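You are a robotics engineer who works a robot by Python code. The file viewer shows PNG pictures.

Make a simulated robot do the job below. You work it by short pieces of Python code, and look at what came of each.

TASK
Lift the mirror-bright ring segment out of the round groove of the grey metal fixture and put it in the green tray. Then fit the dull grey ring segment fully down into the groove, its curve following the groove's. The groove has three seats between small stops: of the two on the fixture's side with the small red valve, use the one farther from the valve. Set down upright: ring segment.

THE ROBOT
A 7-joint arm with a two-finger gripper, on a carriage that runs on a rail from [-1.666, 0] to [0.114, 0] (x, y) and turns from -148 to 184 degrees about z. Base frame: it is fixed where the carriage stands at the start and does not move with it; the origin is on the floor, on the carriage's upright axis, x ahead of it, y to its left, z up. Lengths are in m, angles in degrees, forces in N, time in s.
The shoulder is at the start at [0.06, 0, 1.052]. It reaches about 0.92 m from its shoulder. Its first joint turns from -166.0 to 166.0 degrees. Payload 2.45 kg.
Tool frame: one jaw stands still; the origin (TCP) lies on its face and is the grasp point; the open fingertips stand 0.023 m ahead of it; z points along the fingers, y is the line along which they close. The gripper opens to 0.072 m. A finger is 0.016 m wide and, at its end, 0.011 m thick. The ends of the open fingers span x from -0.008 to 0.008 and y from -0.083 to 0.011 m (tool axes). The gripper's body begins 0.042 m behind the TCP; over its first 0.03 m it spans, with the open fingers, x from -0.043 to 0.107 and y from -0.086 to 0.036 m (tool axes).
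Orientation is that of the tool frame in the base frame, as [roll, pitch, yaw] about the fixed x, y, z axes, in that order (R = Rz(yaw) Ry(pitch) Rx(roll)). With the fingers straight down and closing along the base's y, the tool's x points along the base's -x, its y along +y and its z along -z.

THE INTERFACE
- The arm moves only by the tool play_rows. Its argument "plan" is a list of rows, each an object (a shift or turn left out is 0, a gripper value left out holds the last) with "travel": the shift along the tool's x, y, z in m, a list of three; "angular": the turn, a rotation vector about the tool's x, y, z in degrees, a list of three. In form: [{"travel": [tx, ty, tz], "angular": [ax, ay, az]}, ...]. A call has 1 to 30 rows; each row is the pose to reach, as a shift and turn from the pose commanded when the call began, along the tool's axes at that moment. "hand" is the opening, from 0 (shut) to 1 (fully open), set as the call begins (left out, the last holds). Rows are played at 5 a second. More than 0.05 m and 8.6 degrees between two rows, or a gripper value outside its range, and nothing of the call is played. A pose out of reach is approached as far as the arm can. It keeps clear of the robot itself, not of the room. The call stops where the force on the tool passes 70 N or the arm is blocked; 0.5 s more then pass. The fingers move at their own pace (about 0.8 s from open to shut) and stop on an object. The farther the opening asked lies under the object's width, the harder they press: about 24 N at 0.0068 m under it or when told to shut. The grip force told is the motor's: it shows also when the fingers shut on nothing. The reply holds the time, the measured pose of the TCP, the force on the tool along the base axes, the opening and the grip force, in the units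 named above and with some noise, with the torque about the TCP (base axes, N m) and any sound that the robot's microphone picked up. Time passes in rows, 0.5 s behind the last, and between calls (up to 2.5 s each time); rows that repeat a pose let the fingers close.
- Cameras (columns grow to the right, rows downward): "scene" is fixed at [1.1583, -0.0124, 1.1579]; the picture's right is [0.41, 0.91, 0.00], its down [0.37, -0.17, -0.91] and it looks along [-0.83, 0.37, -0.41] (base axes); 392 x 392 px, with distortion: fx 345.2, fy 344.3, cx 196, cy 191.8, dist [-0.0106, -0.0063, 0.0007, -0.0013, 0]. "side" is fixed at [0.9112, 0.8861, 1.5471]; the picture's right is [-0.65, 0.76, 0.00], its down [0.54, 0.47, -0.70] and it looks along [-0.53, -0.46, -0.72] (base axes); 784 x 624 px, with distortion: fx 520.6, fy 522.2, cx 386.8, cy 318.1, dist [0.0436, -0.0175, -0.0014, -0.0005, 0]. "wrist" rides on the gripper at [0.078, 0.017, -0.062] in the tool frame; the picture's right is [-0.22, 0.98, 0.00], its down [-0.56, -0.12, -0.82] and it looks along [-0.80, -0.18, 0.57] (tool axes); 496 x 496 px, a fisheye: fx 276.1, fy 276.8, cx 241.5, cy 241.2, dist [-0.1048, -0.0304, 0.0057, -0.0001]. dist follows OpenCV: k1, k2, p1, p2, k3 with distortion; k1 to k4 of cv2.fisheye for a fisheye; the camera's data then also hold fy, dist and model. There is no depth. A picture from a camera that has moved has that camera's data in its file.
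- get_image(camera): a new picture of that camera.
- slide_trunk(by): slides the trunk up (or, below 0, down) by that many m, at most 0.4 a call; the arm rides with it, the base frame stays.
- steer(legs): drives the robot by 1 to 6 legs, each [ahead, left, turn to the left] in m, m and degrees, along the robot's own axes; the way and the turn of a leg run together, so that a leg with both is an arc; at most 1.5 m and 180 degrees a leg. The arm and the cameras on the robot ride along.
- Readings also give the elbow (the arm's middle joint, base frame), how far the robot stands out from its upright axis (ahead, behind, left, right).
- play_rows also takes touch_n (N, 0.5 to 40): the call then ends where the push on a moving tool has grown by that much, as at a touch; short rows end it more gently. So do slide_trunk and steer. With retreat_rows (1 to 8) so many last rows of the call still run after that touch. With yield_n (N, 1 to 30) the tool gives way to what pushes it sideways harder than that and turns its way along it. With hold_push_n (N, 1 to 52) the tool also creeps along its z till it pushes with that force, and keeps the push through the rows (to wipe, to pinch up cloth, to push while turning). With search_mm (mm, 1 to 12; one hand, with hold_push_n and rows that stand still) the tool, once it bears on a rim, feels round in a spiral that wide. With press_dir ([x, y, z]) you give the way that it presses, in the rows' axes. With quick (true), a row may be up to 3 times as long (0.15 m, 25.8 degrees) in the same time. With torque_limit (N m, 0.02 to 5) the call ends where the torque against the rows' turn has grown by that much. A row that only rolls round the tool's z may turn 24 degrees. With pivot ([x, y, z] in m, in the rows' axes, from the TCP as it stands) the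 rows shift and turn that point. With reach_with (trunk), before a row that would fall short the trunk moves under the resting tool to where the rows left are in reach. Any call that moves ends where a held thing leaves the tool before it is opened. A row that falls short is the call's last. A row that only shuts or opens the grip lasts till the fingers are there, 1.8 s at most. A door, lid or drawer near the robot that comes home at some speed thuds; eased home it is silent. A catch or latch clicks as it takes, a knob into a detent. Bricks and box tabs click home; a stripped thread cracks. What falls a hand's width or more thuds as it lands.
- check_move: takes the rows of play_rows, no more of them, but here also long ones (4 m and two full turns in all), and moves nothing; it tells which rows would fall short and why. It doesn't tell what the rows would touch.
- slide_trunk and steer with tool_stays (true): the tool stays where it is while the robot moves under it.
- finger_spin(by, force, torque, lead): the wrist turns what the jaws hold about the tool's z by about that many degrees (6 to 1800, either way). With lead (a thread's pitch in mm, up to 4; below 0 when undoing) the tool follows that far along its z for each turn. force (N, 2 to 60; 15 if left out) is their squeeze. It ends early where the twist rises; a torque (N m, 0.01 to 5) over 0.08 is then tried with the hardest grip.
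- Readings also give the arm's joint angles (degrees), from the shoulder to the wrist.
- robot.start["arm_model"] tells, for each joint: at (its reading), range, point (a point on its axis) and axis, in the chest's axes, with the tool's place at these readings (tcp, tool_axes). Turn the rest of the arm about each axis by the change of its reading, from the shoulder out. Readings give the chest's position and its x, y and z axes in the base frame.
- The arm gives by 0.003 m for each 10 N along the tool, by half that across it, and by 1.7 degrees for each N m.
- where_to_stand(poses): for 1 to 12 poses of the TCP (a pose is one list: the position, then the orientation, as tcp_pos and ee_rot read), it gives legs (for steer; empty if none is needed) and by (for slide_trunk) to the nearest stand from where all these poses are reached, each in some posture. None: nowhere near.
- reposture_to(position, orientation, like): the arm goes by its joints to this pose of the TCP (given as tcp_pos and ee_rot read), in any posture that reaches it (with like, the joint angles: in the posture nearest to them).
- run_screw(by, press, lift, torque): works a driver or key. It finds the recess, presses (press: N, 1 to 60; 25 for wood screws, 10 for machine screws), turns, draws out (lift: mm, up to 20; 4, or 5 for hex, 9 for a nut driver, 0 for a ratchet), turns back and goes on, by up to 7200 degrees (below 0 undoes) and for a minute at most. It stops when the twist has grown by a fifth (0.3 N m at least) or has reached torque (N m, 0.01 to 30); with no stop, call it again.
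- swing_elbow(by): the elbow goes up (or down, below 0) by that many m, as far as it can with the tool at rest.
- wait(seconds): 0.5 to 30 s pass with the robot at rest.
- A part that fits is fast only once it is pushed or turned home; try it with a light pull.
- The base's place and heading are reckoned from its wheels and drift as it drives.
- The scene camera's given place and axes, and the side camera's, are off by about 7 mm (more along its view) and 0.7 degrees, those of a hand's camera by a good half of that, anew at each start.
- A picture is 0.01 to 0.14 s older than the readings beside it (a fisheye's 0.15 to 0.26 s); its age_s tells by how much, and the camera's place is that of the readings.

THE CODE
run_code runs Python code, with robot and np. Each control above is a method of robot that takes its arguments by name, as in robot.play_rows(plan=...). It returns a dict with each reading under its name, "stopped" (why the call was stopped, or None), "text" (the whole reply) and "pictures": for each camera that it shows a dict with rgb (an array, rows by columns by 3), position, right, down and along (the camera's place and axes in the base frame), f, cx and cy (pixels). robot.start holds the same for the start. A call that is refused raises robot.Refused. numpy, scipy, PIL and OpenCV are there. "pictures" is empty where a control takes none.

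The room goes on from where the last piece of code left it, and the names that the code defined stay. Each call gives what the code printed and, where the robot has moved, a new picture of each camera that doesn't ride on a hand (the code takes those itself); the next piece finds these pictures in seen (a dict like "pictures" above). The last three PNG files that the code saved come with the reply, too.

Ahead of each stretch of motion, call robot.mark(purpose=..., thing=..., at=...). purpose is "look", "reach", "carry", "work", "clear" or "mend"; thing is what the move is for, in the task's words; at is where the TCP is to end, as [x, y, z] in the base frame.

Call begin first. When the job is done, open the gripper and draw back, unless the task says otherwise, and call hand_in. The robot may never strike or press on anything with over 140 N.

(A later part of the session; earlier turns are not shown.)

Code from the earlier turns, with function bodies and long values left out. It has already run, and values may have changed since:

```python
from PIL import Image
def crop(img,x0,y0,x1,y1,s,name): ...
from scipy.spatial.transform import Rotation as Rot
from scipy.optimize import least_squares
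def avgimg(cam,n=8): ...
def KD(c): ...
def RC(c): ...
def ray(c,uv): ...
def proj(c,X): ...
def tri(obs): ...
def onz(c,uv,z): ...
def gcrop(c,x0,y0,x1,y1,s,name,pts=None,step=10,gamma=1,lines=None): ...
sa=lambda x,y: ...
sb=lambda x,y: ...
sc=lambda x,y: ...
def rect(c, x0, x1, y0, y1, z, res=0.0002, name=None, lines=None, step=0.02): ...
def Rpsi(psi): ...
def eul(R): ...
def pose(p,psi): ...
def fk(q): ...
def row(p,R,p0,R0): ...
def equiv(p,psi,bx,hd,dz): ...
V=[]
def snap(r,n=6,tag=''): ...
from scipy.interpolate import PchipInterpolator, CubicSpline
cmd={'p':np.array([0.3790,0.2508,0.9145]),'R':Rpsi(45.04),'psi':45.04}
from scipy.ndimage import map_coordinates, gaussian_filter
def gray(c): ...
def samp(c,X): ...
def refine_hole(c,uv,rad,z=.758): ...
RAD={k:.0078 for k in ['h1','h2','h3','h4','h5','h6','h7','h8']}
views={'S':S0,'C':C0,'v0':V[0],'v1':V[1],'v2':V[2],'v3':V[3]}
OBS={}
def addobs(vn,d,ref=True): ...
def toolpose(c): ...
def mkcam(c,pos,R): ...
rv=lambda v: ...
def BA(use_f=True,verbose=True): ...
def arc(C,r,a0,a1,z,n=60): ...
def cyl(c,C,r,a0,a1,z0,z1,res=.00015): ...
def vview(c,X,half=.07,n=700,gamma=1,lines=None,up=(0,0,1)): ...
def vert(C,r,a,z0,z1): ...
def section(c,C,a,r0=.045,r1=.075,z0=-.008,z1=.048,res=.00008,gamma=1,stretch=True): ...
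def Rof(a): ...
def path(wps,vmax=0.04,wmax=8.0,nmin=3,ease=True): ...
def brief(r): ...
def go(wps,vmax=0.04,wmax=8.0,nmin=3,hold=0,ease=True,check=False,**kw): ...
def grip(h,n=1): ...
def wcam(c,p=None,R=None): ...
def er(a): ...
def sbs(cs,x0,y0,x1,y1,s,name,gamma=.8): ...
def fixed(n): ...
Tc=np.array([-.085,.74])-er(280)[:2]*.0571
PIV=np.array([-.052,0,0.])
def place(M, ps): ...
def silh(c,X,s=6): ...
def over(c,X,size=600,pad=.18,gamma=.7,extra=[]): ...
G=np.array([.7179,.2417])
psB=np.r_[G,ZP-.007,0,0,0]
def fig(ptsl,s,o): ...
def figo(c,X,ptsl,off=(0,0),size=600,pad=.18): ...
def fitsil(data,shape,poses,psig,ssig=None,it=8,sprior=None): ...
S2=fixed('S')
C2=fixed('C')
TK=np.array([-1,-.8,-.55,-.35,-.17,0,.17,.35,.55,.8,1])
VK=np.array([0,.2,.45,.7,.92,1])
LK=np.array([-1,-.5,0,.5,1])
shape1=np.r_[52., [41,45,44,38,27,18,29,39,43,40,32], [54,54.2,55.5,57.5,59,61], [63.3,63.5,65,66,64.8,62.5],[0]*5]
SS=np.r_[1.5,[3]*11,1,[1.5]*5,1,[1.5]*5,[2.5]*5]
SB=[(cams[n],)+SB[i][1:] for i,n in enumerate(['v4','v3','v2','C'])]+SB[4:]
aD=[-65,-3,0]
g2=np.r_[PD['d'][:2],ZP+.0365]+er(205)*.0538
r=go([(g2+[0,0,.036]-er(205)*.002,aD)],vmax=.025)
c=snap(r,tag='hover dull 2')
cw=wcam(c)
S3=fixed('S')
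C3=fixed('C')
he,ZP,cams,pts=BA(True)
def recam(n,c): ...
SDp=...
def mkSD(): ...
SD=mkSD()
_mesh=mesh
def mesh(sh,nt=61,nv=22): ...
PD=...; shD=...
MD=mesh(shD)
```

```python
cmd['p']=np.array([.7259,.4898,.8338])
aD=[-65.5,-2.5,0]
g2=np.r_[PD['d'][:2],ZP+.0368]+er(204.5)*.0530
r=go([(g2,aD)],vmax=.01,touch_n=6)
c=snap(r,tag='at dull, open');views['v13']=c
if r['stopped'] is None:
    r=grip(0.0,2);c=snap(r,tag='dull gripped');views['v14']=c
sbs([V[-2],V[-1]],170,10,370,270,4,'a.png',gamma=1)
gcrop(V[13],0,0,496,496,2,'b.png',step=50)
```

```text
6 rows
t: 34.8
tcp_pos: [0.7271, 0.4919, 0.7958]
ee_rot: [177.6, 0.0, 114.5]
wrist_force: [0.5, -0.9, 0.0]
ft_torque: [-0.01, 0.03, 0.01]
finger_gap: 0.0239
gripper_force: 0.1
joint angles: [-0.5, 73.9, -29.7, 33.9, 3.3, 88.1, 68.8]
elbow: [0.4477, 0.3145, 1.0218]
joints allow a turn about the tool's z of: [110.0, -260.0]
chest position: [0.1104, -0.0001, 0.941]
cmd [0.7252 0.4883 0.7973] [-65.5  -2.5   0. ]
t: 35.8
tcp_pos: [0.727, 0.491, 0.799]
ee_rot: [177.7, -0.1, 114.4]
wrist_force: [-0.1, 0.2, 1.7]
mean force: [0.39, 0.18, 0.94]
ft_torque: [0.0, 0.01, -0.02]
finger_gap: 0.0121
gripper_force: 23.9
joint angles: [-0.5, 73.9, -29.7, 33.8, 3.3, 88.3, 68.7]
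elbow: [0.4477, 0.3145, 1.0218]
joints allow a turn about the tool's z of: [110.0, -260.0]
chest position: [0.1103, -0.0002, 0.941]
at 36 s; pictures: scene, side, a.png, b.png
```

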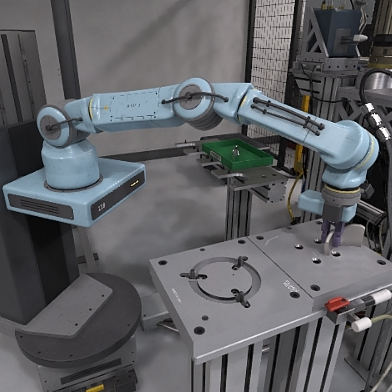

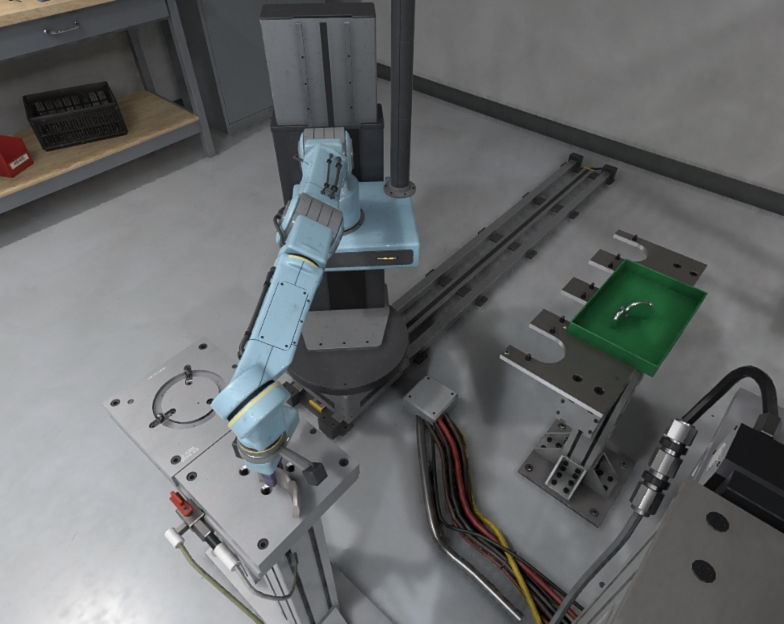

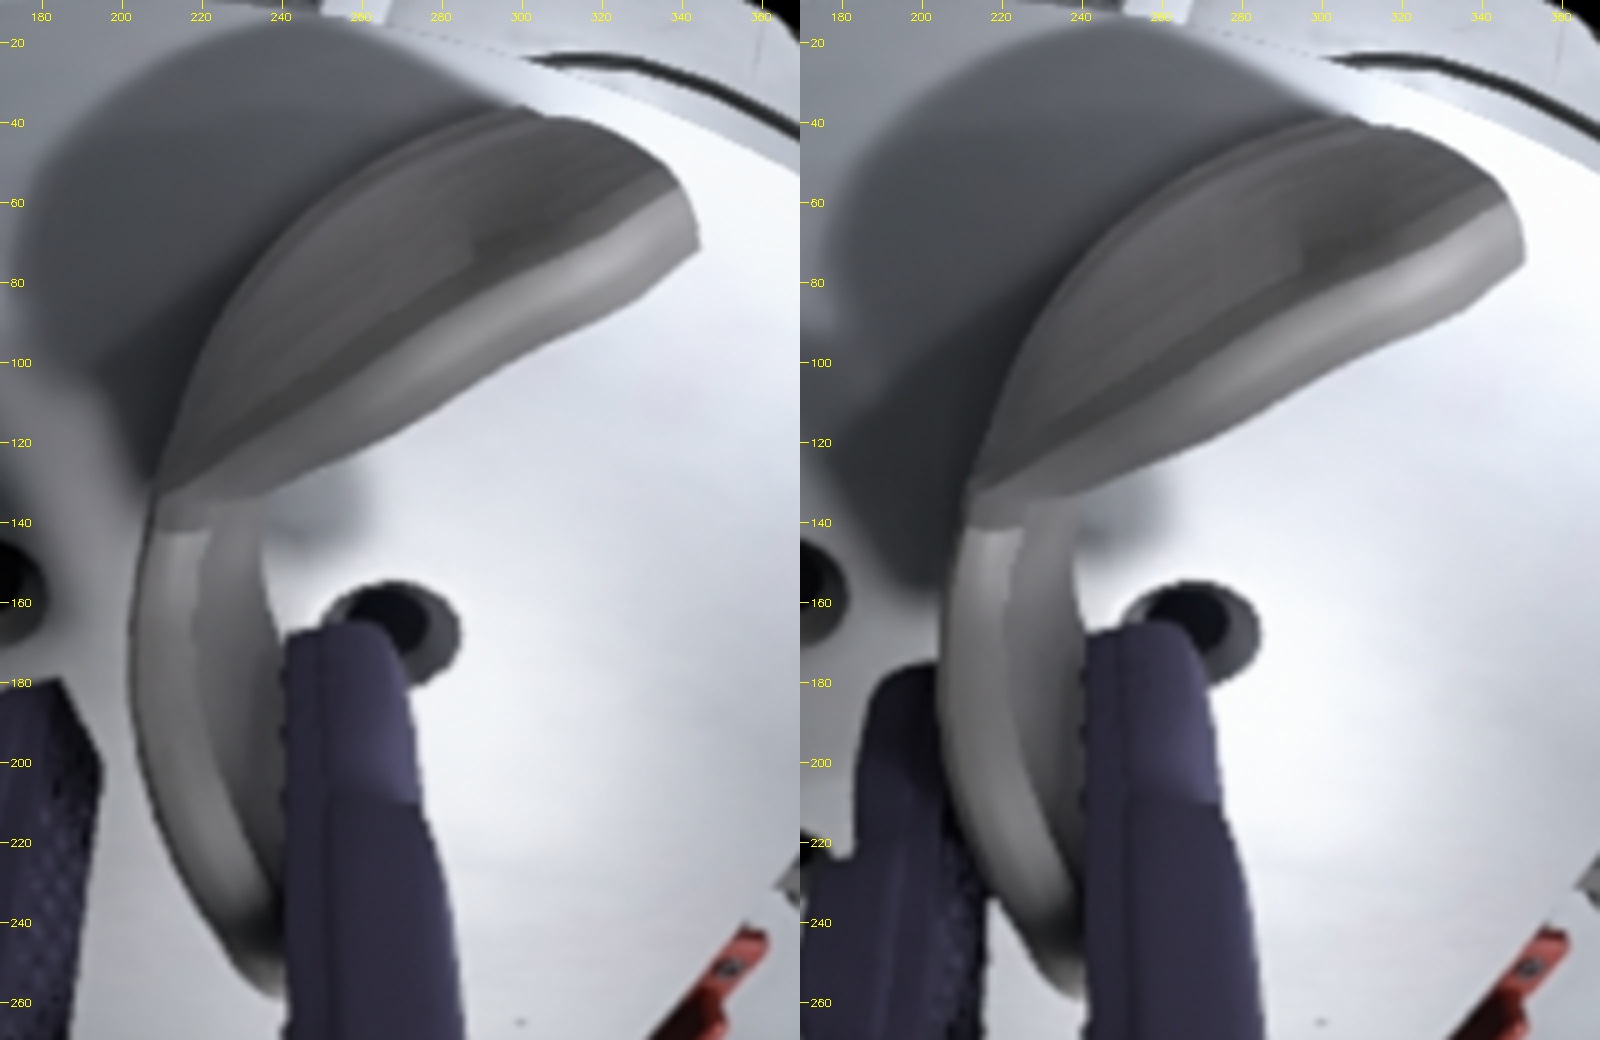

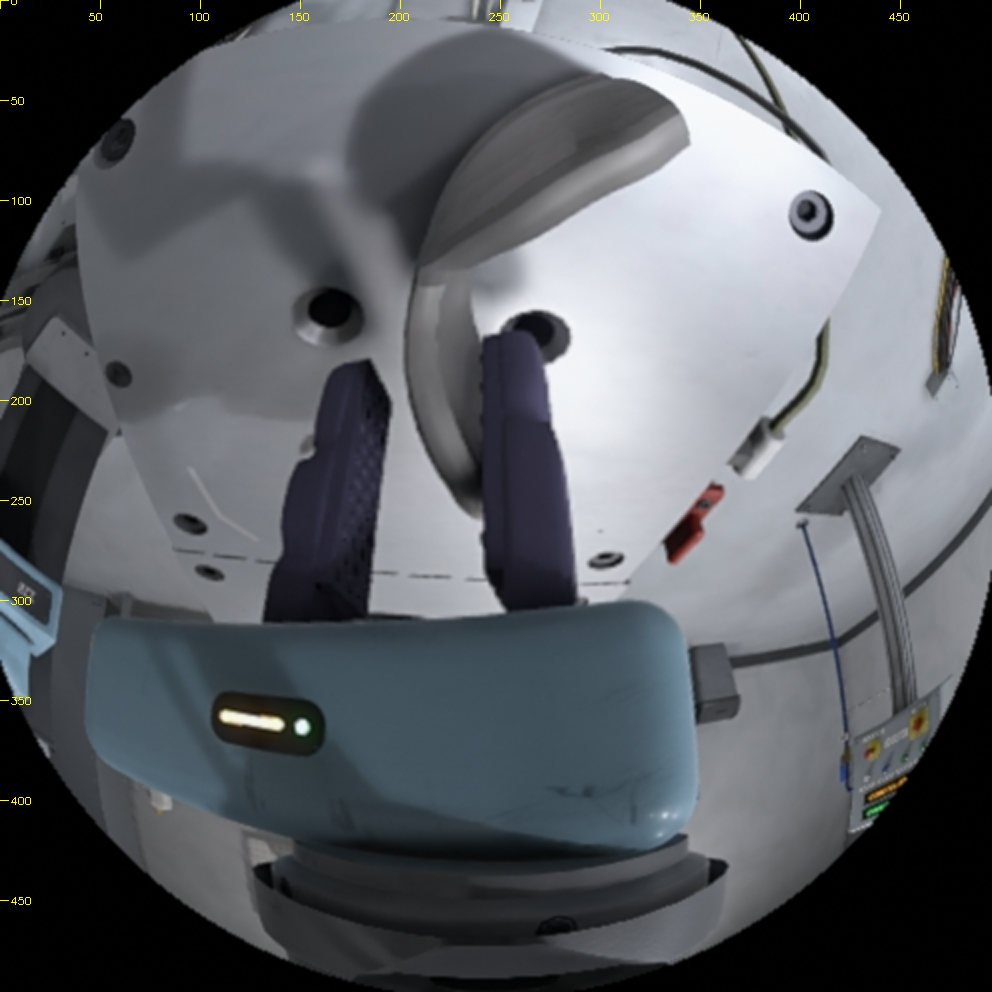

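```python
for v in('v13','v14'): addobs(v,{'h6':sc(116,141),'h8':sc(811,215),'p6':sc(118,374),'h5':sc(190,524),'h7':sc(605,560),'h2':sc(209,573),'k1':sc(329,315)})
views['v6']=V[6];c6=wcam(V[6])
addobs('v6',{k:proj(c6,pts[k]) for k in ['p1','h3','p3','h2']})
he,ZP,cams,pts=BA(True,verbose=False);print(he.round(2),ZP)
for v in ['v6','v12','v13','v14']: print(v,cams[v]['d'].round(2),cams[v]['tp'].round(4),eul(cams[v]['tR']).round(2),np.sqrt(np.mean([(proj(cams[v],pts[k])-OBS[v,k])**2 for a,k in OBS if a==v])).round(2))
s13=fig([(522,104),(470,115),(400,145),(330,190),(270,243),(225,300),(190,380),(165,460),(143,530),(128,620),(129,710),(146,800),(180,880),(225,955),(265,997),(280,630),(266,585),(261,540),(268,495),(340,460),(420,418),(510,360),(600,313),(650,285),(701,248),(693,210),(672,172),(630,140),(580,118)],4,(170,10))
s14=fig(np.array([(1340,114),(1290,122),(1220,148),(1150,188),(1085,243),(1035,305),(1000,380),(975,460),(1083,620),(1075,580),(1073,540),(1082,495),(1150,464),(1240,420),(1330,368),(1420,326),(1470,301),(1525,262),(1520,225),(1500,187),(1455,152),(1400,128),(951,540),(938,620)])-[800,0],4,(170,10))
SD=mkSD()+[(cams['v13'],'d',s13)]
shD,PD=fitsil(SD,shape1,{'d':np.r_[.7735,.5108,ZP,0,0,0],'d0':np.r_[.7695,.4595,ZP,0,0,0]},{'d':[3,3,.1,3,.05,.05],'d0':[3,3,.1,3,.05,.05]},SS,it=10)
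_,Pq=fitsil([(cams['v13'],'a',s13[[0,1,2,3,4,5,6,7,8,9]+list(range(15,29))]),(cams['v14'],'b',s14)],shD,{'a':PD['d'],'b':PD['d']},{'a':[2,2,.5,3,2,2],'b':[2,2,.5,3,2,2]})
MD=mesh(shD)
def foot(ps,sh): 
    Mm=place(mesh(sh),ps);return np.vstack([Mm[:,0],Mm[::-1,-1],Mm[:1,0]])
Image.fromarray(np.hstack([rect(cams[v],.70,.76,.45,.57,ZP,.00012,lines=[foot(p,shD)],step=.01) for v,p in (('v12',PD['d']),('v13',PD['d']),('v14',Pq['b']))])).save('a.png')
# groove edges
def edgefit(c,G0,r0,arange,z):
    out=[]
    for a in arange:
        rs=r0+np.linspace(-.002,.002,41)
        pr=np.mean([samp(c,np.r_[G0,z]+np.outer(rs,er(a+d))) for d in np.linspace(-2,2,7)],0);g=np.abs(np.gradient(gaussian_filter(pr,2)))
        out.append(np.r_[G0,z]+rs[5+np.argmax(g[5:-5])]*er(a))
    return np.array(out)
for v,A in (('v3',list(range(255,350,5))+list(range(15,75,5))),('v6',list(range(255,345,5))+list(range(15,70,5))+list(range(135,185,5))),('v4',list(range(275,345,5))+list(range(15,60,5)))):
    E=edgefit(cams[v],G,.0648,A,ZP);s=least_squares(lambda x:(np.linalg.norm(E[:,:2]-x[:2],axis=1)-x[2])*1e3,np.r_[G,.0648],loss='soft_l1',f_scale=.2);print(v,s.x.round(4),np.median(np.abs(s.fun)).round(2))
L=[arc(G,.051,0,360,0,200),arc(G,.0648,0,360,0,200)]+[np.array([np.r_[G,0],np.r_[G,0]+er(a)*.085]) for a in (0,120,240)]
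Image.fromarray(np.hstack([rect(cams[v],.64,.805,.16,.325,ZP,.0002,lines=L,step=.01) for v in ('v3','v6')])).save('b.png')
```

```text
v13 h6 [58.4 69.7] [ 0.6 -0.6] 6.6
v13 h8 [405.6 107.5] [0.4 0.3] 7.9
v13 p6 [ 58.7 186.9] [-0.1  0.1] 5.5
v13 h5 [ 94.5 261.8] [-0.2  0. ] 7.8
v13 h7 [302.7 280. ] [0.4 0.2] 7.7
v13 h2 [104.3 286.1] [ 0.1 -0.1] 7.8
v13 k1 [164.1 157.6] [-0.2  0.3] 8.6
v14 h6 [58.6 69.6] [ 0.8 -0.6] 6.7
v14 h8 [405.7 107.4] [0.5 0.1] 8.0
v14 p6 [ 58.8 186.6] [ 0.1 -0.1] 5.6
v14 h5 [ 94.6 261.6] [-0.1 -0.1] 7.9
v14 h7 [302.8 280. ] [0.5 0.2] 7.8
v14 h2 [104.4 286. ] [ 0.1 -0.3] 7.9
v14 k1 [164.1 157.4] [-0.2  0.2] 8.7
v6 p1 [148.7  87.4] [1.3 0.3] 5.3
v6 h3 [362.  217.2] [1.6 0.7] 8.1
v6 p3 [355.7 201.6] [1.6 0.8] 5.1
v6 h2 [190.4 -21.8] [-0.7 -0.2] 7.8
[ 1.59 -0.12 -5.64 -0.19  0.29  0.23] 0.7603243089874568
v6 [-0.34 -0.13 -0.76  0.02  0.13 -0.19] [0.667  0.2181 0.8365] [1.7202e+02 6.0000e-02 1.1496e+02] 0.31
v12 [ 0.12  0.53  0.44 -0.17  0.03 -0.08] [0.7263 0.4897 0.8341] [176.97   0.19 114.9 ] 0.26
v13 [-0.01  0.    1.03  0.15 -0.03  0.09] [0.7265 0.4879 0.7981] [1.7757e+02 4.0000e-02 1.1455e+02] 0.24
v14 [-0.85 -0.14 -0.5   0.14 -0.03  0.07] [0.7266 0.4879 0.7983] [ 1.7765e+02 -4.0000e-02  1.1452e+02] 0.23
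rms 1.48 shape [52.0, 43.2, 47.6, 45.8, 40.2, 31.0, 18.5, 32.9, 42.3, 41.7, 42.6, 31.2, 53.2, 54.2, 53.1, 55.6, 57.5, 59.2, 62.4, 63.5, 64.8, 64.5, 65.9, 64.7, -0.8, -1.4, -0.1, -2.7, -0.8]
d [0.7736 0.5105 0.7604] [-0.5 -0.  -0. ] sd [0.5 0.3 0.1 0.3 0.  0.1]
d0 [0.7692 0.4602 0.7603] [-0.6  0.   0. ] sd [0.5 0.4 0.1 0.4 0.  0. ]
rms 1.09 shape [52.0, 43.2, 47.6, 45.8, 40.2, 31.0, 18.5, 32.9, 42.3, 41.7, 42.6, 31.2, 53.2, 54.2, 53.1, 55.6, 57.5, 59.2, 62.4, 63.5, 64.8, 64.5, 65.9, 64.7, -0.8, -1.4, -0.1, -2.7, -0.8]
a [0.7735 0.5105 0.7603] [-0.6  0.2 -0.1] sd [0.1 0.3 0.4 0.2 0.3 0.5]
b [0.7748 0.5097 0.7601] [-2.   0.6 -0.5] sd [0.2 0.4 0.4 0.3 0.4 0.5]
v3 [0.7169 0.242  0.0655] 0.06
v6 [0.7174 0.2419 0.0656] 0.14
v4 [0.7166 0.242  0.0661] 0.1
at 36 s; pictures: a.png, b.png
```

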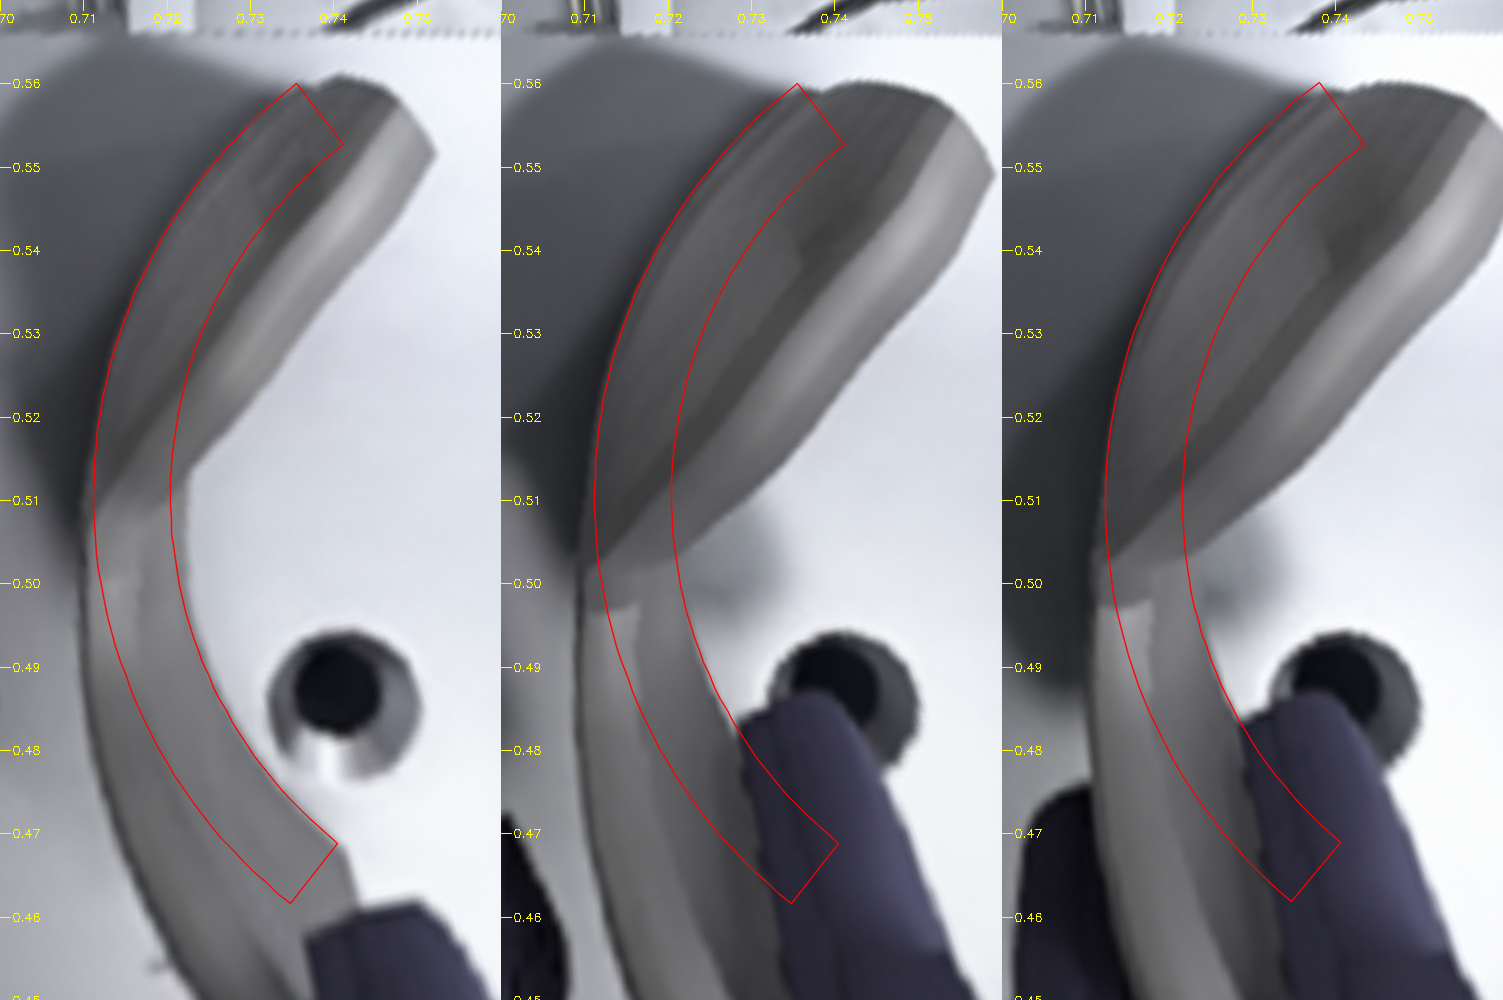

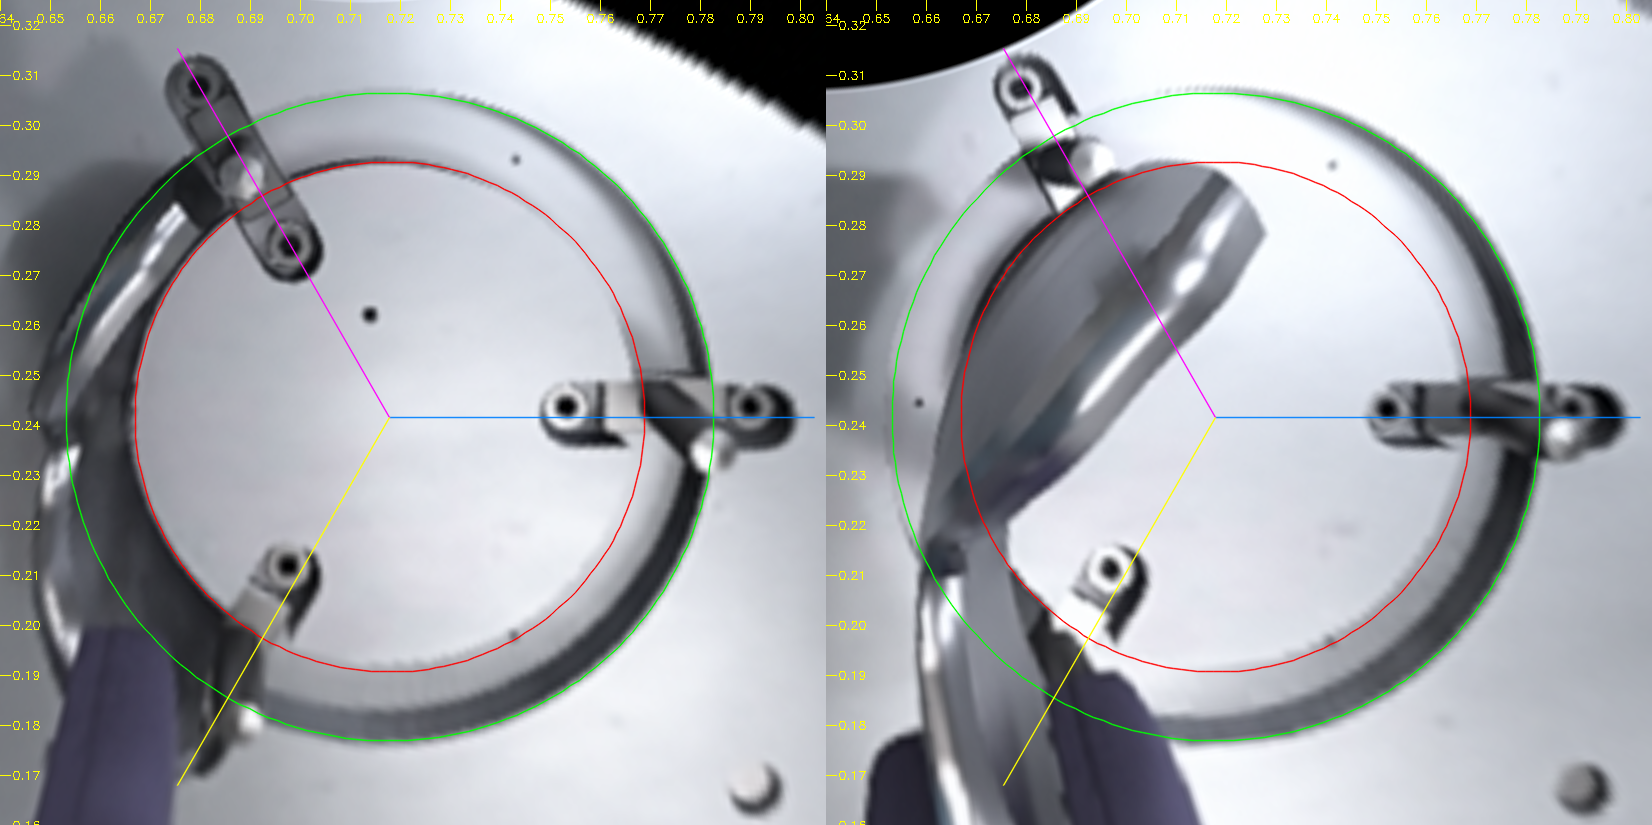

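```python
for k in [('v6','h2'),('v13','h6'),('v14','h6')]: OBS.pop(k)
he,ZP,cams,pts=BA(True,verbose=False);print(he.round(2),ZP)
for v in ['v6','v12','v13','v14']: print(v,cams[v]['d'].round(2),cams[v]['tp'].round(4),eul(cams[v]['tR']).round(2),np.sqrt(np.mean([(proj(cams[v],pts[k])-OBS[v,k])**2 for a,k in OBS if a==v])).round(2))
SD=mkSD()+[(cams['v13'],'d',s13),(cams['v14'],'g',s14)]
shD,PD=fitsil(SD,shape1,{'d':PD['d'],'d0':PD['d0'],'g':Pq['b']*[1,1,1,1,0,0]},{'d':[3,3,.1,3,.05,.05],'d0':[3,3,.1,3,.05,.05],'g':[3,3,.3,3,1,1]},SS,it=8)
def fitG():
    o=[]
    for v,A in (('v3',list(range(255,350,5))+list(range(15,75,5))),('v6',list(range(255,345,5))+list(range(15,70,5))+list(range(135,185,5)))):
        E=edgefit(cams[v],G,.0652,A,ZP);s=least_squares(lambda x:(np.linalg.norm(E[:,:2]-x[:2],axis=1)-x[2])*1e3,np.r_[G,.0648],loss='soft_l1',f_scale=.2);print(v,s.x.round(4));o.append(s.x)
    return np.mean(o,0)[:2]
G=fitG()
ps=PD['g'];Rs=rv([0,0,ps[3]])@rv([ps[4]*.5,ps[5]*.5,0]);fs=place(PIV,ps);fs[2]=ZP
tp,tR=cams['v14']['tp'],cams['v14']['tR']
H_R=tR.T@Rs;H_f=tR.T@(fs-tp)   # segment axes and foot middle in the tool frame
def tool_for(Gxy,z,yaw):
    Rt=rv([0,0,yaw])@H_R.T;p=np.r_[Gxy,z]+rv([0,0,yaw])@PIV-Rt@H_f
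    a=least_squares(lambda a:Rot.from_matrix(Rof(a).T@Rt).as_rotvec(),[yaw-65,0,0]).x;return p,a
pS,aS=tool_for(G,ZP-.007,119.9);print(pS,aS)
cmd['p']=np.array([.7262,.4888,.7978])
robot.mark(purpose="carry",thing="dull grey ring segment",at=[float(x) for x in pS])
wps=[(cmd['p']+[-.001,-.002,.022],aD),([.728,.44,.842],[-48,-2.5,0]),([.757,.25,.84],[aS[0]-14,aS[1],aS[2]]),(pS+[0,0,.029],aS)]
print(go(wps,vmax=.025,check=True).round(3))
r=go(wps,vmax=.025)
c=snap(r,tag='over seat');views['v15']=c
gcrop(c,0,0,496,496,2,'a.png',step=50)
sbs([V[14],V[15]],170,10,370,270,4,'b.png',gamma=1)
```

```text
[ 1.84 -0.07 -5.76 -0.16  0.26  0.18] 0.760565681124528
v6 [-0.65 -0.11 -0.7   0.01  0.08 -0.06] [0.6667 0.2181 0.8366] [1.7198e+02 9.0000e-02 1.1510e+02] 0.1
v12 [-0.01  0.43  0.54 -0.06  0.04 -0.02] [0.7262 0.4896 0.8342] [1.7693e+02 9.0000e-02 1.1495e+02] 0.14
v13 [ 0.11 -0.01  0.78  0.07 -0.04  0.02] [0.7266 0.4879 0.7979] [1.7760e+02 1.2000e-01 1.1448e+02] 0.1
v14 [-0.73 -0.16 -0.74  0.06 -0.03  0.01] [0.7267 0.4879 0.798 ] [1.7768e+02 4.0000e-02 1.1445e+02] 0.09
rms 1.45 shape [52.1, 43.4, 47.7, 46.0, 39.8, 30.9, 22.0, 36.6, 42.5, 42.1, 42.2, 31.5, 52.4, 54.2, 53.8, 56.2, 57.4, 59.8, 62.7, 63.5, 64.6, 65.5, 65.2, 64.4, -0.5, -1.2, -0.4, -2.9, -1.2]
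d [0.7733 0.5101 0.7608] [-0.8 -0.  -0. ] sd [0.4 0.2 0.2 0.2 0.  0.1]
d0 [0.7685 0.46   0.7604] [-0.5  0.   0. ] sd [0.5 0.4 0.1 0.4 0.  0.1]
g [0.7745 0.509  0.7601] [-2.4  0.4 -0.1] sd [0.4 0.4 0.3 0.4 0.4 0.5]
v3 [0.7169 0.2422 0.0655]
v6 [0.7171 0.2422 0.0657]
[0.76022895 0.21301678 0.79109768] [56.77677612 -2.18904853 -0.20066191]
22 every row is in reach
[[ 7.2600e-01  4.8900e-01  8.0300e-01 -6.5500e+01 -2.5000e+00  0.0000e+00]
 [ 7.2500e-01  4.8700e-01  8.1700e-01 -6.5500e+01 -2.5000e+00  0.0000e+00]
 [ 7.2600e-01  4.7800e-01  8.3000e-01 -6.2696e+01 -2.5000e+00  0.0000e+00]
 [ 7.2700e-01  4.5700e-01  8.3900e-01 -5.4803e+01 -2.5000e+00  0.0000e+00]
 [ 7.2800e-01  4.3800e-01  8.4200e-01 -4.7062e+01 -2.5000e+00 -0.0000e+00]
 [ 7.3000e-01  4.2300e-01  8.4200e-01 -4.0535e+01 -2.4940e+00 -4.0000e-03]
 [ 7.3100e-01  4.0800e-01  8.4200e-01 -3.4008e+01 -2.4800e+00 -1.3000e-02]
 [ 7.3300e-01  3.9400e-01  8.4200e-01 -2.7481e+01 -2.4600e+00 -2.6000e-02]
 [ 7.3500e-01  3.8100e-01  8.4200e-01 -2.0954e+01 -2.4340e+00 -4.3000e-02]
 [ 7.3800e-01  3.6800e-01  8.4200e-01 -1.4427e+01 -2.4040e+00 -6.2000e-02]
 [ 7.4000e-01  3.5500e-01  8.4200e-01 -7.9000e+00 -2.3720e+00 -8.3000e-02]
 [ 7.4200e-01  3.4200e-01  8.4200e-01 -1.3730e+00 -2.3380e+00 -1.0400e-01]
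 [ 7.4500e-01  3.3000e-01  8.4100e-01  5.1540e+00 -2.3050e+00 -1.2600e-01]
 [ 7.4700e-01  3.1700e-01  8.4100e-01  1.1681e+01 -2.2740e+00 -1.4600e-01]
 [ 7.4900e-01  3.0400e-01  8.4100e-01  1.8208e+01 -2.2450e+00 -1.6500e-01]
 [ 7.5200e-01  2.9000e-01  8.4100e-01  2.4735e+01 -2.2210e+00 -1.8000e-01]
 [ 7.5400e-01  2.7600e-01  8.4100e-01  3.1262e+01 -2.2030e+00 -1.9200e-01]
 [ 7.5600e-01  2.6200e-01  8.4000e-01  3.7789e+01 -2.1920e+00 -1.9900e-01]
 [ 7.5700e-01  2.4600e-01  8.4000e-01  4.4316e+01 -2.1890e+00 -2.0100e-01]
 [ 7.5900e-01  2.2900e-01  8.3100e-01  5.0843e+01 -2.1890e+00 -2.0100e-01]
 [ 7.6000e-01  2.1700e-01  8.2300e-01  5.5293e+01 -2.1890e+00 -2.0100e-01]
 [ 7.6000e-01  2.1300e-01  8.2000e-01  5.6777e+01 -2.1890e+00 -2.0100e-01]]
22 rows
t: 40.7
tcp_pos: [0.7609, 0.2144, 0.8193]
ee_rot: [177.7, 0.4, -123.4]
wrist_force: [0.3, 0.1, -3.3]
ft_torque: [0.05, -0.08, 0.0]
finger_gap: 0.0121
gripper_force: 23.6
joint angles: [30.8, 53.1, 2.0, 71.7, -17.7, 66.3, -59.5]
elbow: [0.4893, 0.1265, 1.1541]
joints allow a turn about the tool's z of: [320.0, -130.0]
chest position: [0.1105, -0.0001, 0.941]
cmd [0.7602 0.213  0.8201] [56.78 -2.19 -0.2 ]
at 41 s; pictures: scene, side, a.png, b.png
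```

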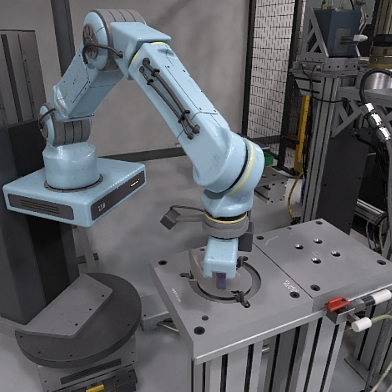

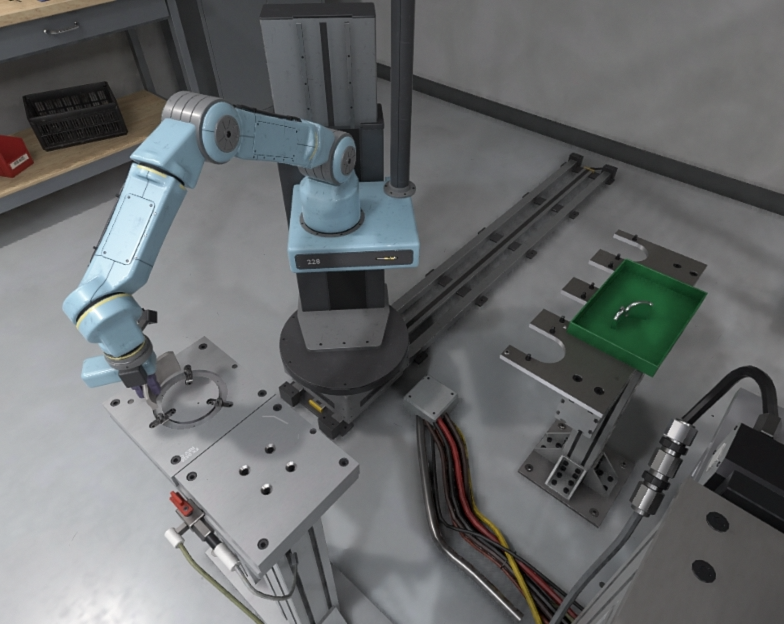

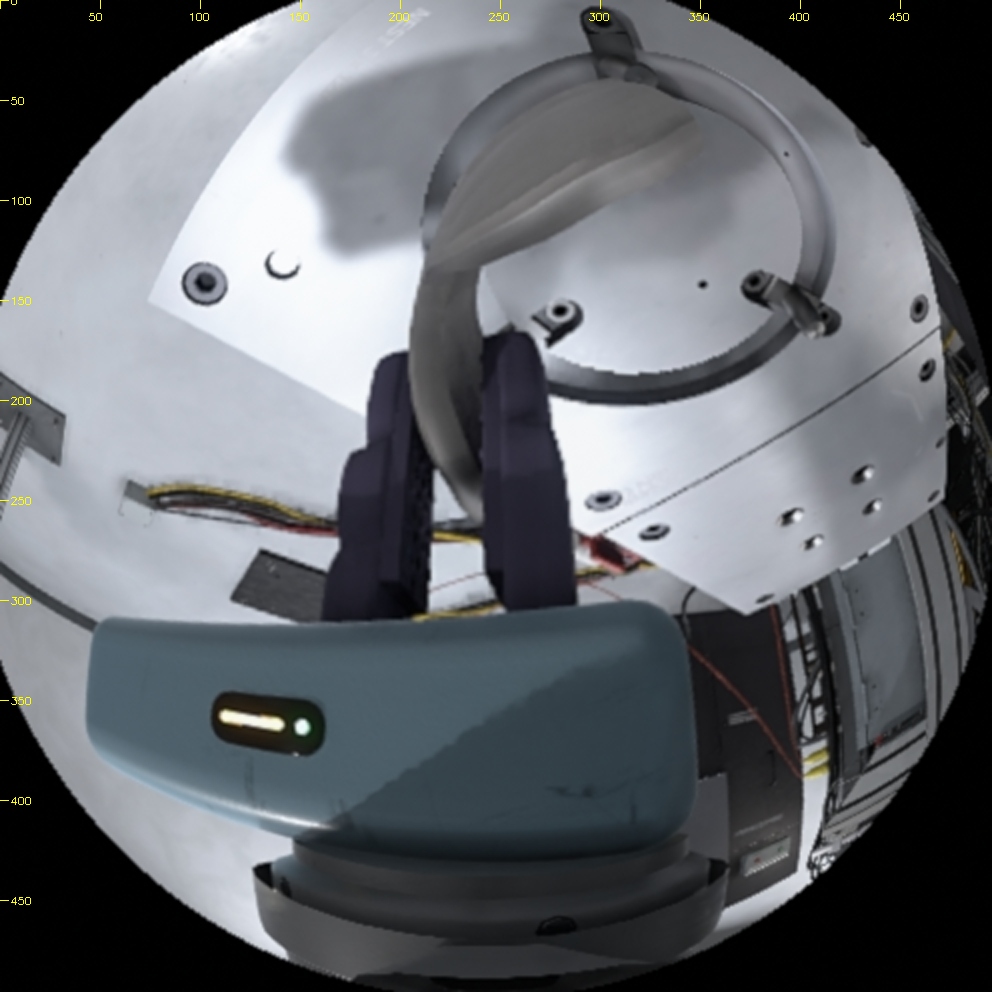

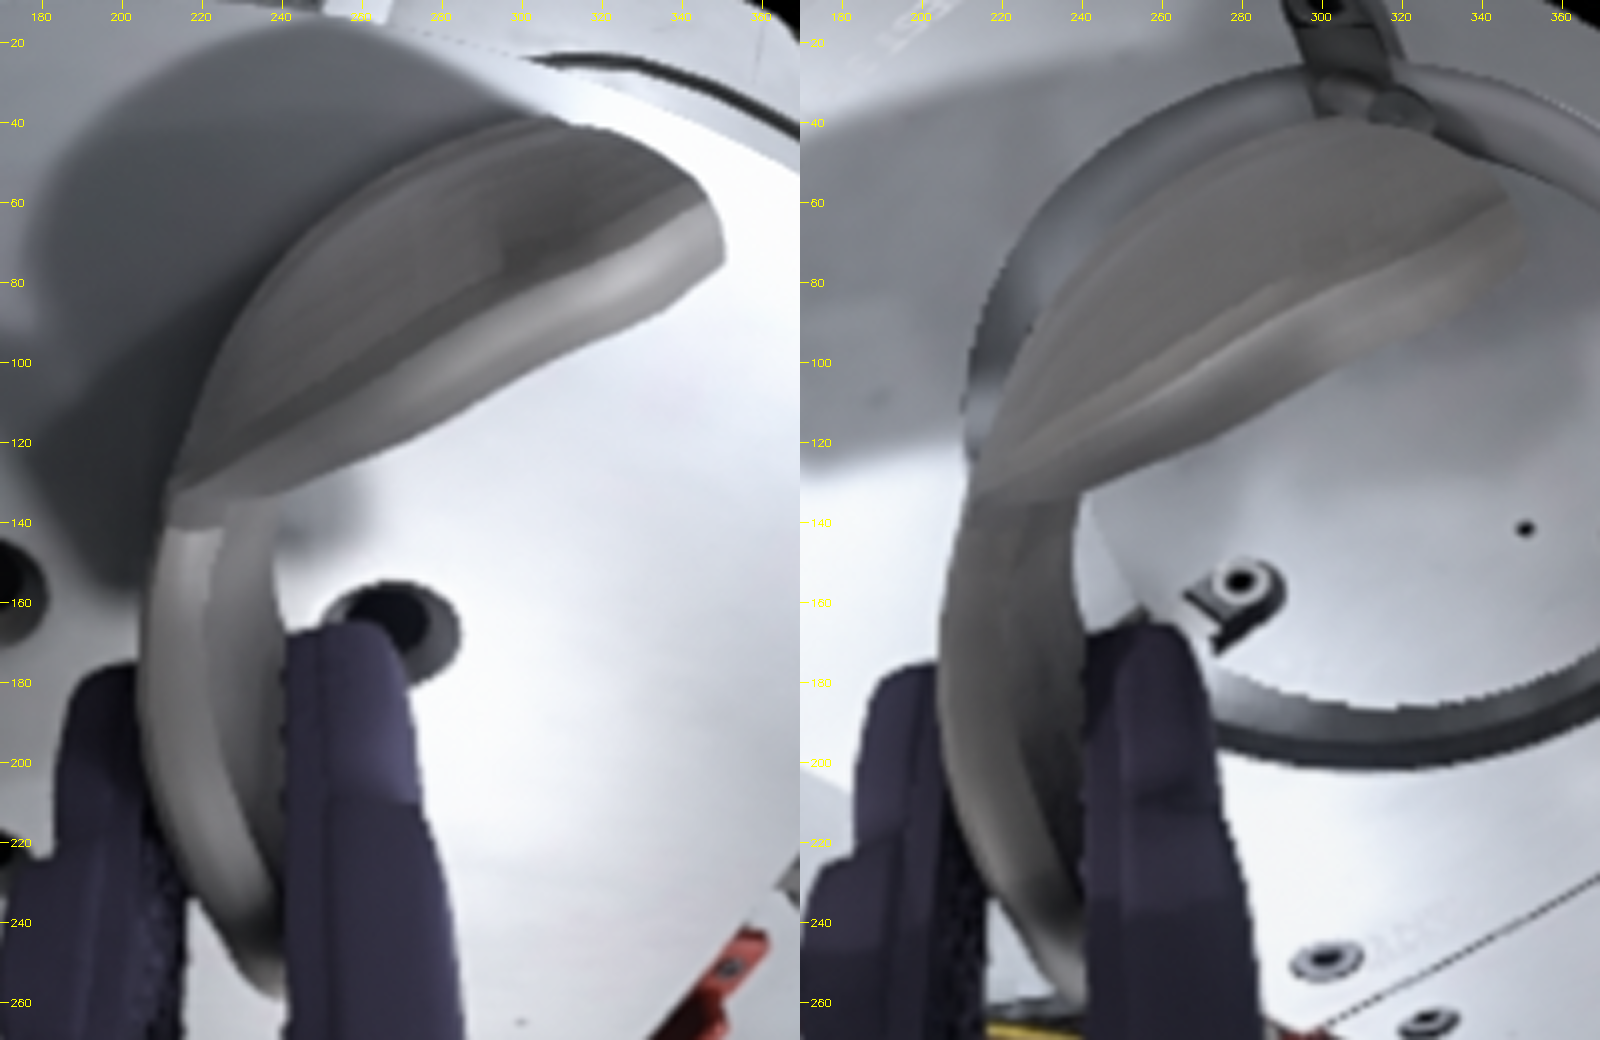

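```python
addobs('v15',{'h3':sc(204,283),'p3':sc(282,263),'dot':sc(702,284),'h4':sc(603,500),'h7':sc(654,532),'h2':sc(919,308),'h5':sc(927,369)})
he,ZP,cams,pts=BA(True,verbose=False);print(he.round(2),ZP)
for v in ['v3','v6','v14','v15']: print(v,cams[v]['d'].round(2),cams[v]['tp'].round(4),eul(cams[v]['tR']).round(2),np.sqrt(np.mean([(proj(cams[v],pts[k])-OBS[v,k])**2 for a,k in OBS if a==v])).round(2))
SD=mkSD()+[(cams['v13'],'d',s13),(cams['v14'],'g',s14)]
for k in PD: PD[k][2]=ZP;PD[k][4:]=0
shD,PD=fitsil(SD,shape1,PD,{'d':[3,3,.05,3,.05,.05],'d0':[3,3,.05,3,.05,.05],'g':[3,3,.1,3,1,1]},SS,it=8)
G=fitG()
E=edgefit(cams['v15'],G,.0652,list(range(25,110,5))+list(range(135,225,5))+list(range(255,300,5)),ZP);s=least_squares(lambda x:(np.linalg.norm(E[:,:2]-x[:2],axis=1)-x[2])*1e3,np.r_[G,.0648],loss='soft_l1',f_scale=.2);print('v15',s.x.round(4));G15=s.x[:2]
ps=PD['g'];Rs=rv([0,0,ps[3]])@rv([ps[4]*.5,ps[5]*.5,0]);fs=place(PIV,ps);fs[2]=ZP
tp,tR=cams['v14']['tp'],cams['v14']['tR'];H_R=tR.T@Rs;H_f=tR.T@(fs-tp)
def heldfoot(c):
    F=foot(np.zeros(6),shD);return ((F-PIV)@H_R.T+H_f)@c['tR'].T+c['tp']
F=heldfoot(cams['v15']);print('foot z',F[:,2].min()-ZP,F[:,2].max()-ZP)
rr=np.linalg.norm(F[:,:2]-G15,axis=1);aa=np.degrees(np.arctan2(*(F[:,:2]-G15).T[::-1]))%360
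print(rr[[0,30,60,61,91,121]].round(4),aa[[0,60,61,121]].round(1))
pS,aS=tool_for(G15,ZP-.007,119.9);print(pS,aS)
L=[F,arc(G15,.0505,0,360,0,200),arc(G15,.0655,0,360,0,200)]+[np.array([np.r_[G15,0],np.r_[G15,0]+er(a)*.085]) for a in (0,120,240)]
Image.fromarray(np.hstack([rect(cams[v],.66,.805,.16,.32,ZP,.00017,lines=L,step=.01) for v in ('v15','v3')])).save('a.png')
```

```text
v15 h3 [101.5 141.7] [-0.2  0.5] 8.2
v15 p3 [140.8 131.6] [0.  0.3] 5.4
v15 dot [350.9 141.8] [0.2 0.1] 1.2
v15 h4 [301.4 250.2] [0.2 0.5] 8.3
v15 h7 [326.8 266. ] [0.1 0.2] 7.8
v15 h2 [459.4 154. ] [0.1 0.3] 8.1
v15 h5 [463.6 184.9] [0.3 0.6] 7.8
[ 2.06  0.08 -5.96 -0.11  0.28  0.15] 0.7608822035427599
v3 [ 0.09 -0.32  0.09  0.01 -0.02  0.31] [0.6676 0.2418 0.8458] [1.7997e+02 2.0000e-02 8.8990e+01] 0.18
v6 [-0.52 -0.12 -0.65  0.01  0.07 -0.04] [0.6668 0.2181 0.8366] [1.7198e+02 1.0000e-01 1.1511e+02] 0.09
v14 [-0.82 -0.12 -0.68  0.06 -0.05 -0.  ] [0.7266 0.4879 0.7981] [1.7766e+02 4.0000e-02 1.1444e+02] 0.09
v15 [-0.18 -0.21 -0.69 -0.12 -0.05 -0.01] [0.7605 0.2139 0.8209] [ 177.8     0.2  -123.47] 0.21
rms 1.39 shape [52.0, 43.6, 47.8, 45.8, 39.9, 31.2, 21.8, 35.7, 42.4, 42.9, 42.3, 31.6, 52.6, 54.2, 55.1, 55.3, 57.9, 60.2, 62.7, 63.5, 64.7, 65.2, 65.8, 65.2, -1.0, -1.9, -0.6, -3.7, -1.7]
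d [0.7732 0.5105 0.7609] [-0.8 -0.  -0. ] sd [0.5 0.3 0.1 0.2 0.  0.1]
d0 [0.7686 0.4603 0.7609] [-0.7 -0.   0. ] sd [0.5 0.4 0.  0.4 0.  0.1]
g [0.7745 0.5096 0.7609] [-2.2  0.3 -0.4] sd [0.5 0.4 0.1 0.4 0.4 0.5]
v3 [0.7169 0.2425 0.0655]
v6 [0.7169 0.2425 0.0657]
v15 [0.7173 0.2427 0.0653]
foot z 0.022738297419593212 0.022866674315892177
[0.0525 0.0521 0.0521 0.0622 0.0623 0.0626] [247.3 352.2 352.1 247.4]
[0.76087865 0.21370761 0.79112515] [56.52952088 -2.06784207 -0.08820319]
at 41 s; pictures: a.png
```

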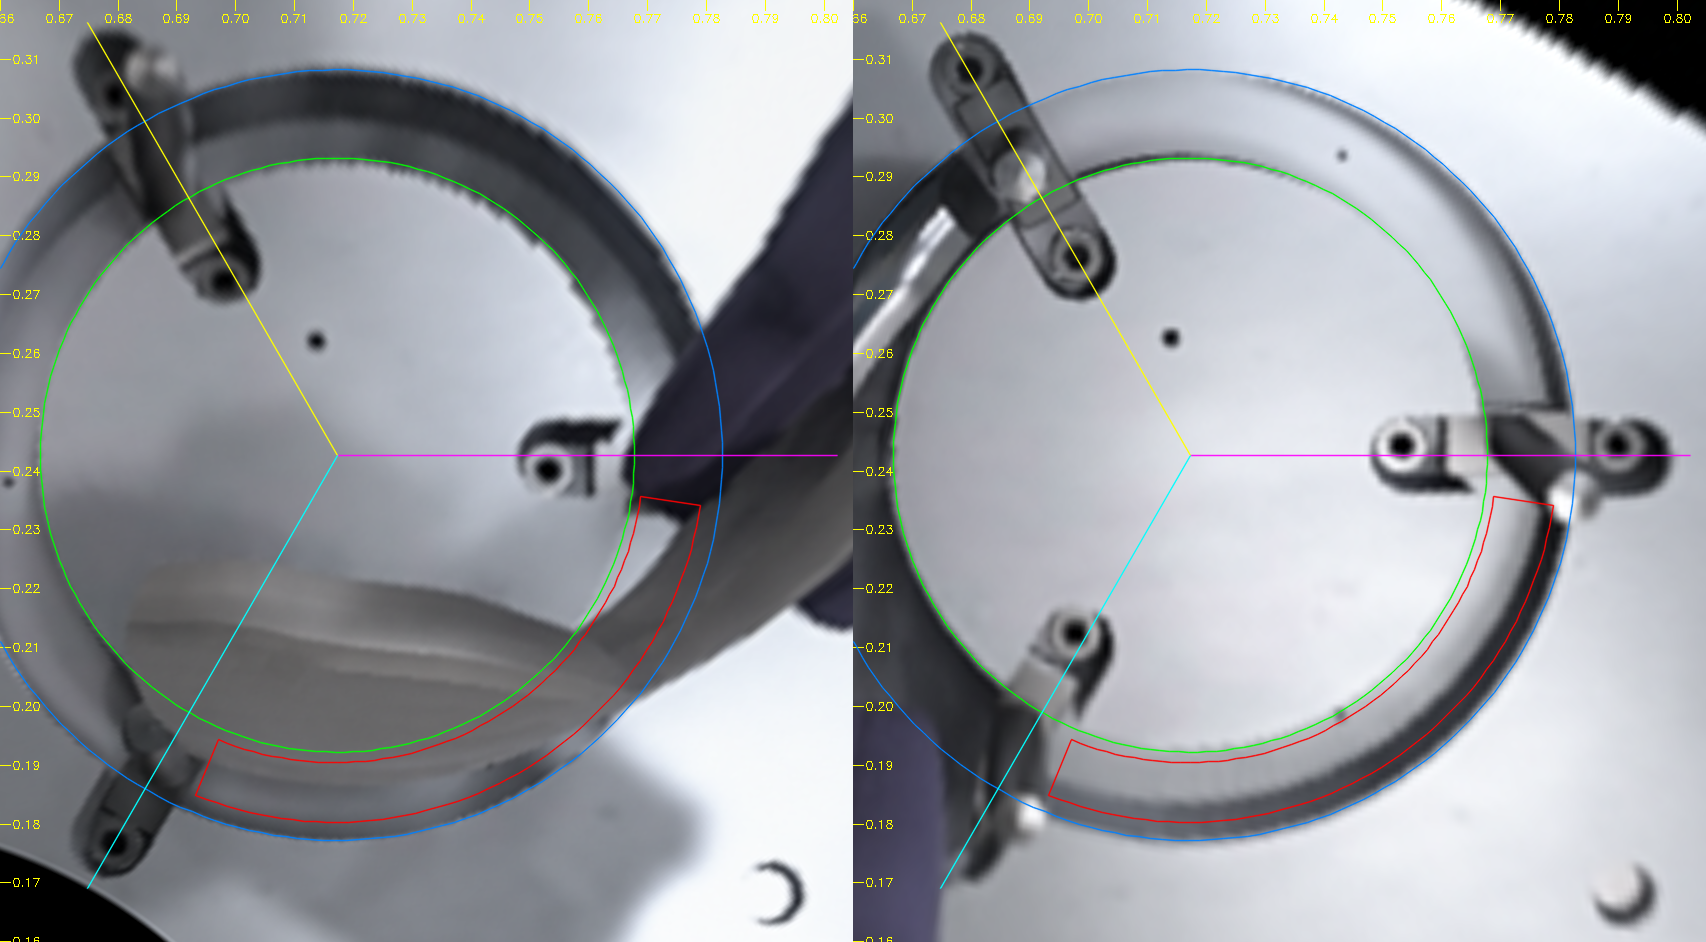

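```python
p1=cmd['p']+[.0007,-.0007,0]
r=go([(p1+[0,0,-.006],cmd['a']),(p1+[0,0,-.019],cmd['a'])],vmax=.006,touch_n=4)
c=snap(r,tag='at mouth');views['v16']=c
def locate(vn,keys):
    c=views[vn];cw=wcam(c)
    for it in range(2):
        ob={k:refine_hole(cw,proj(cw,pts[k]),RAD[k],ZP)[0] for k in keys}
        def mk(x): 
            p,R=toolpose(c);return wcam(c,p+x[:3]*1e-3,rv(x[3:])@R)
        s=least_squares(lambda x:np.r_[(proj(mk(x),np.array([pts[k] for k in keys]))-np.array([ob[k] for k in keys])).ravel()/.25,x/([.8]*3+[.1]*3)],np.zeros(6),loss='soft_l1',f_scale=2);cw=mk(s.x)
    print(vn,s.x.round(2),(s.fun[:-6]*.25).round(1),cw['tp'].round(4),eul(cw['tR']).round(2));return cw
def report(cw):
    E=edgefit(cw,G,.0652,list(range(25,110,5))+list(range(135,215,5))+list(range(258,290,5)),ZP);s=least_squares(lambda x:(np.linalg.norm(E[:,:2]-x[:2],axis=1)-x[2])*1e3,np.r_[G,.0648],loss='soft_l1',f_scale=.2);print('G',s.x.round(4))
    F=heldfoot(cw);print('foot z',F[:,2].min()-ZP,F[:,2].max()-ZP)
    rr=np.linalg.norm(F[:,:2]-G15,axis=1);aa=np.degrees(np.arctan2(*(F[:,:2]-G15).T[::-1]))%360
    print(rr[[0,30,60,61,91,121]].round(4),aa[[0,60,61,121]].round(1));return F
c16=locate('v16',['h3','p3','dot','h4','h7']);F=report(c16)
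gcrop(c,0,0,496,496,2,'a.png',step=50)
rect(c16,.66,.805,.16,.32,ZP,.00017,'b.png',lines=[F],step=.01)
```

```text
6 rows
t: 42.1
tcp_pos: [0.7625, 0.2118, 0.8005]
ee_rot: [177.7, 0.3, -123.5]
wrist_force: [-0.6, 0.4, -2.8]
ft_torque: [0.04, -0.08, 0.0]
finger_gap: 0.0121
gripper_force: 23.8
joint angles: [31.0, 54.7, 2.0, 72.0, -17.1, 64.0, -58.8]
elbow: [0.4978, 0.1301, 1.1445]
joints allow a turn about the tool's z of: [320.0, -130.0]
chest position: [0.1105, -0.0001, 0.941]
cmd [0.7609 0.2123 0.8011] [56.78 -2.19 -0.2 ]
v16 [-0.73  1.05  1.37  0.    0.1  -0.06] [ 0.  -0.2 -0.1  0.1  0.2  0.2 -0.2 -0.2  0.1  0. ] [0.7612 0.2131 0.8028] [ 1.7760e+02  1.7000e-01 -1.2362e+02]
G [0.7166 0.2431 0.0657]
foot z 0.0046256221641957085 0.004867805071344988
[0.0528 0.053  0.0528 0.063  0.0631 0.0629] [248.1 351.4 351.5 248. ]
at 42 s; pictures: scene, side, a.png, b.png
```

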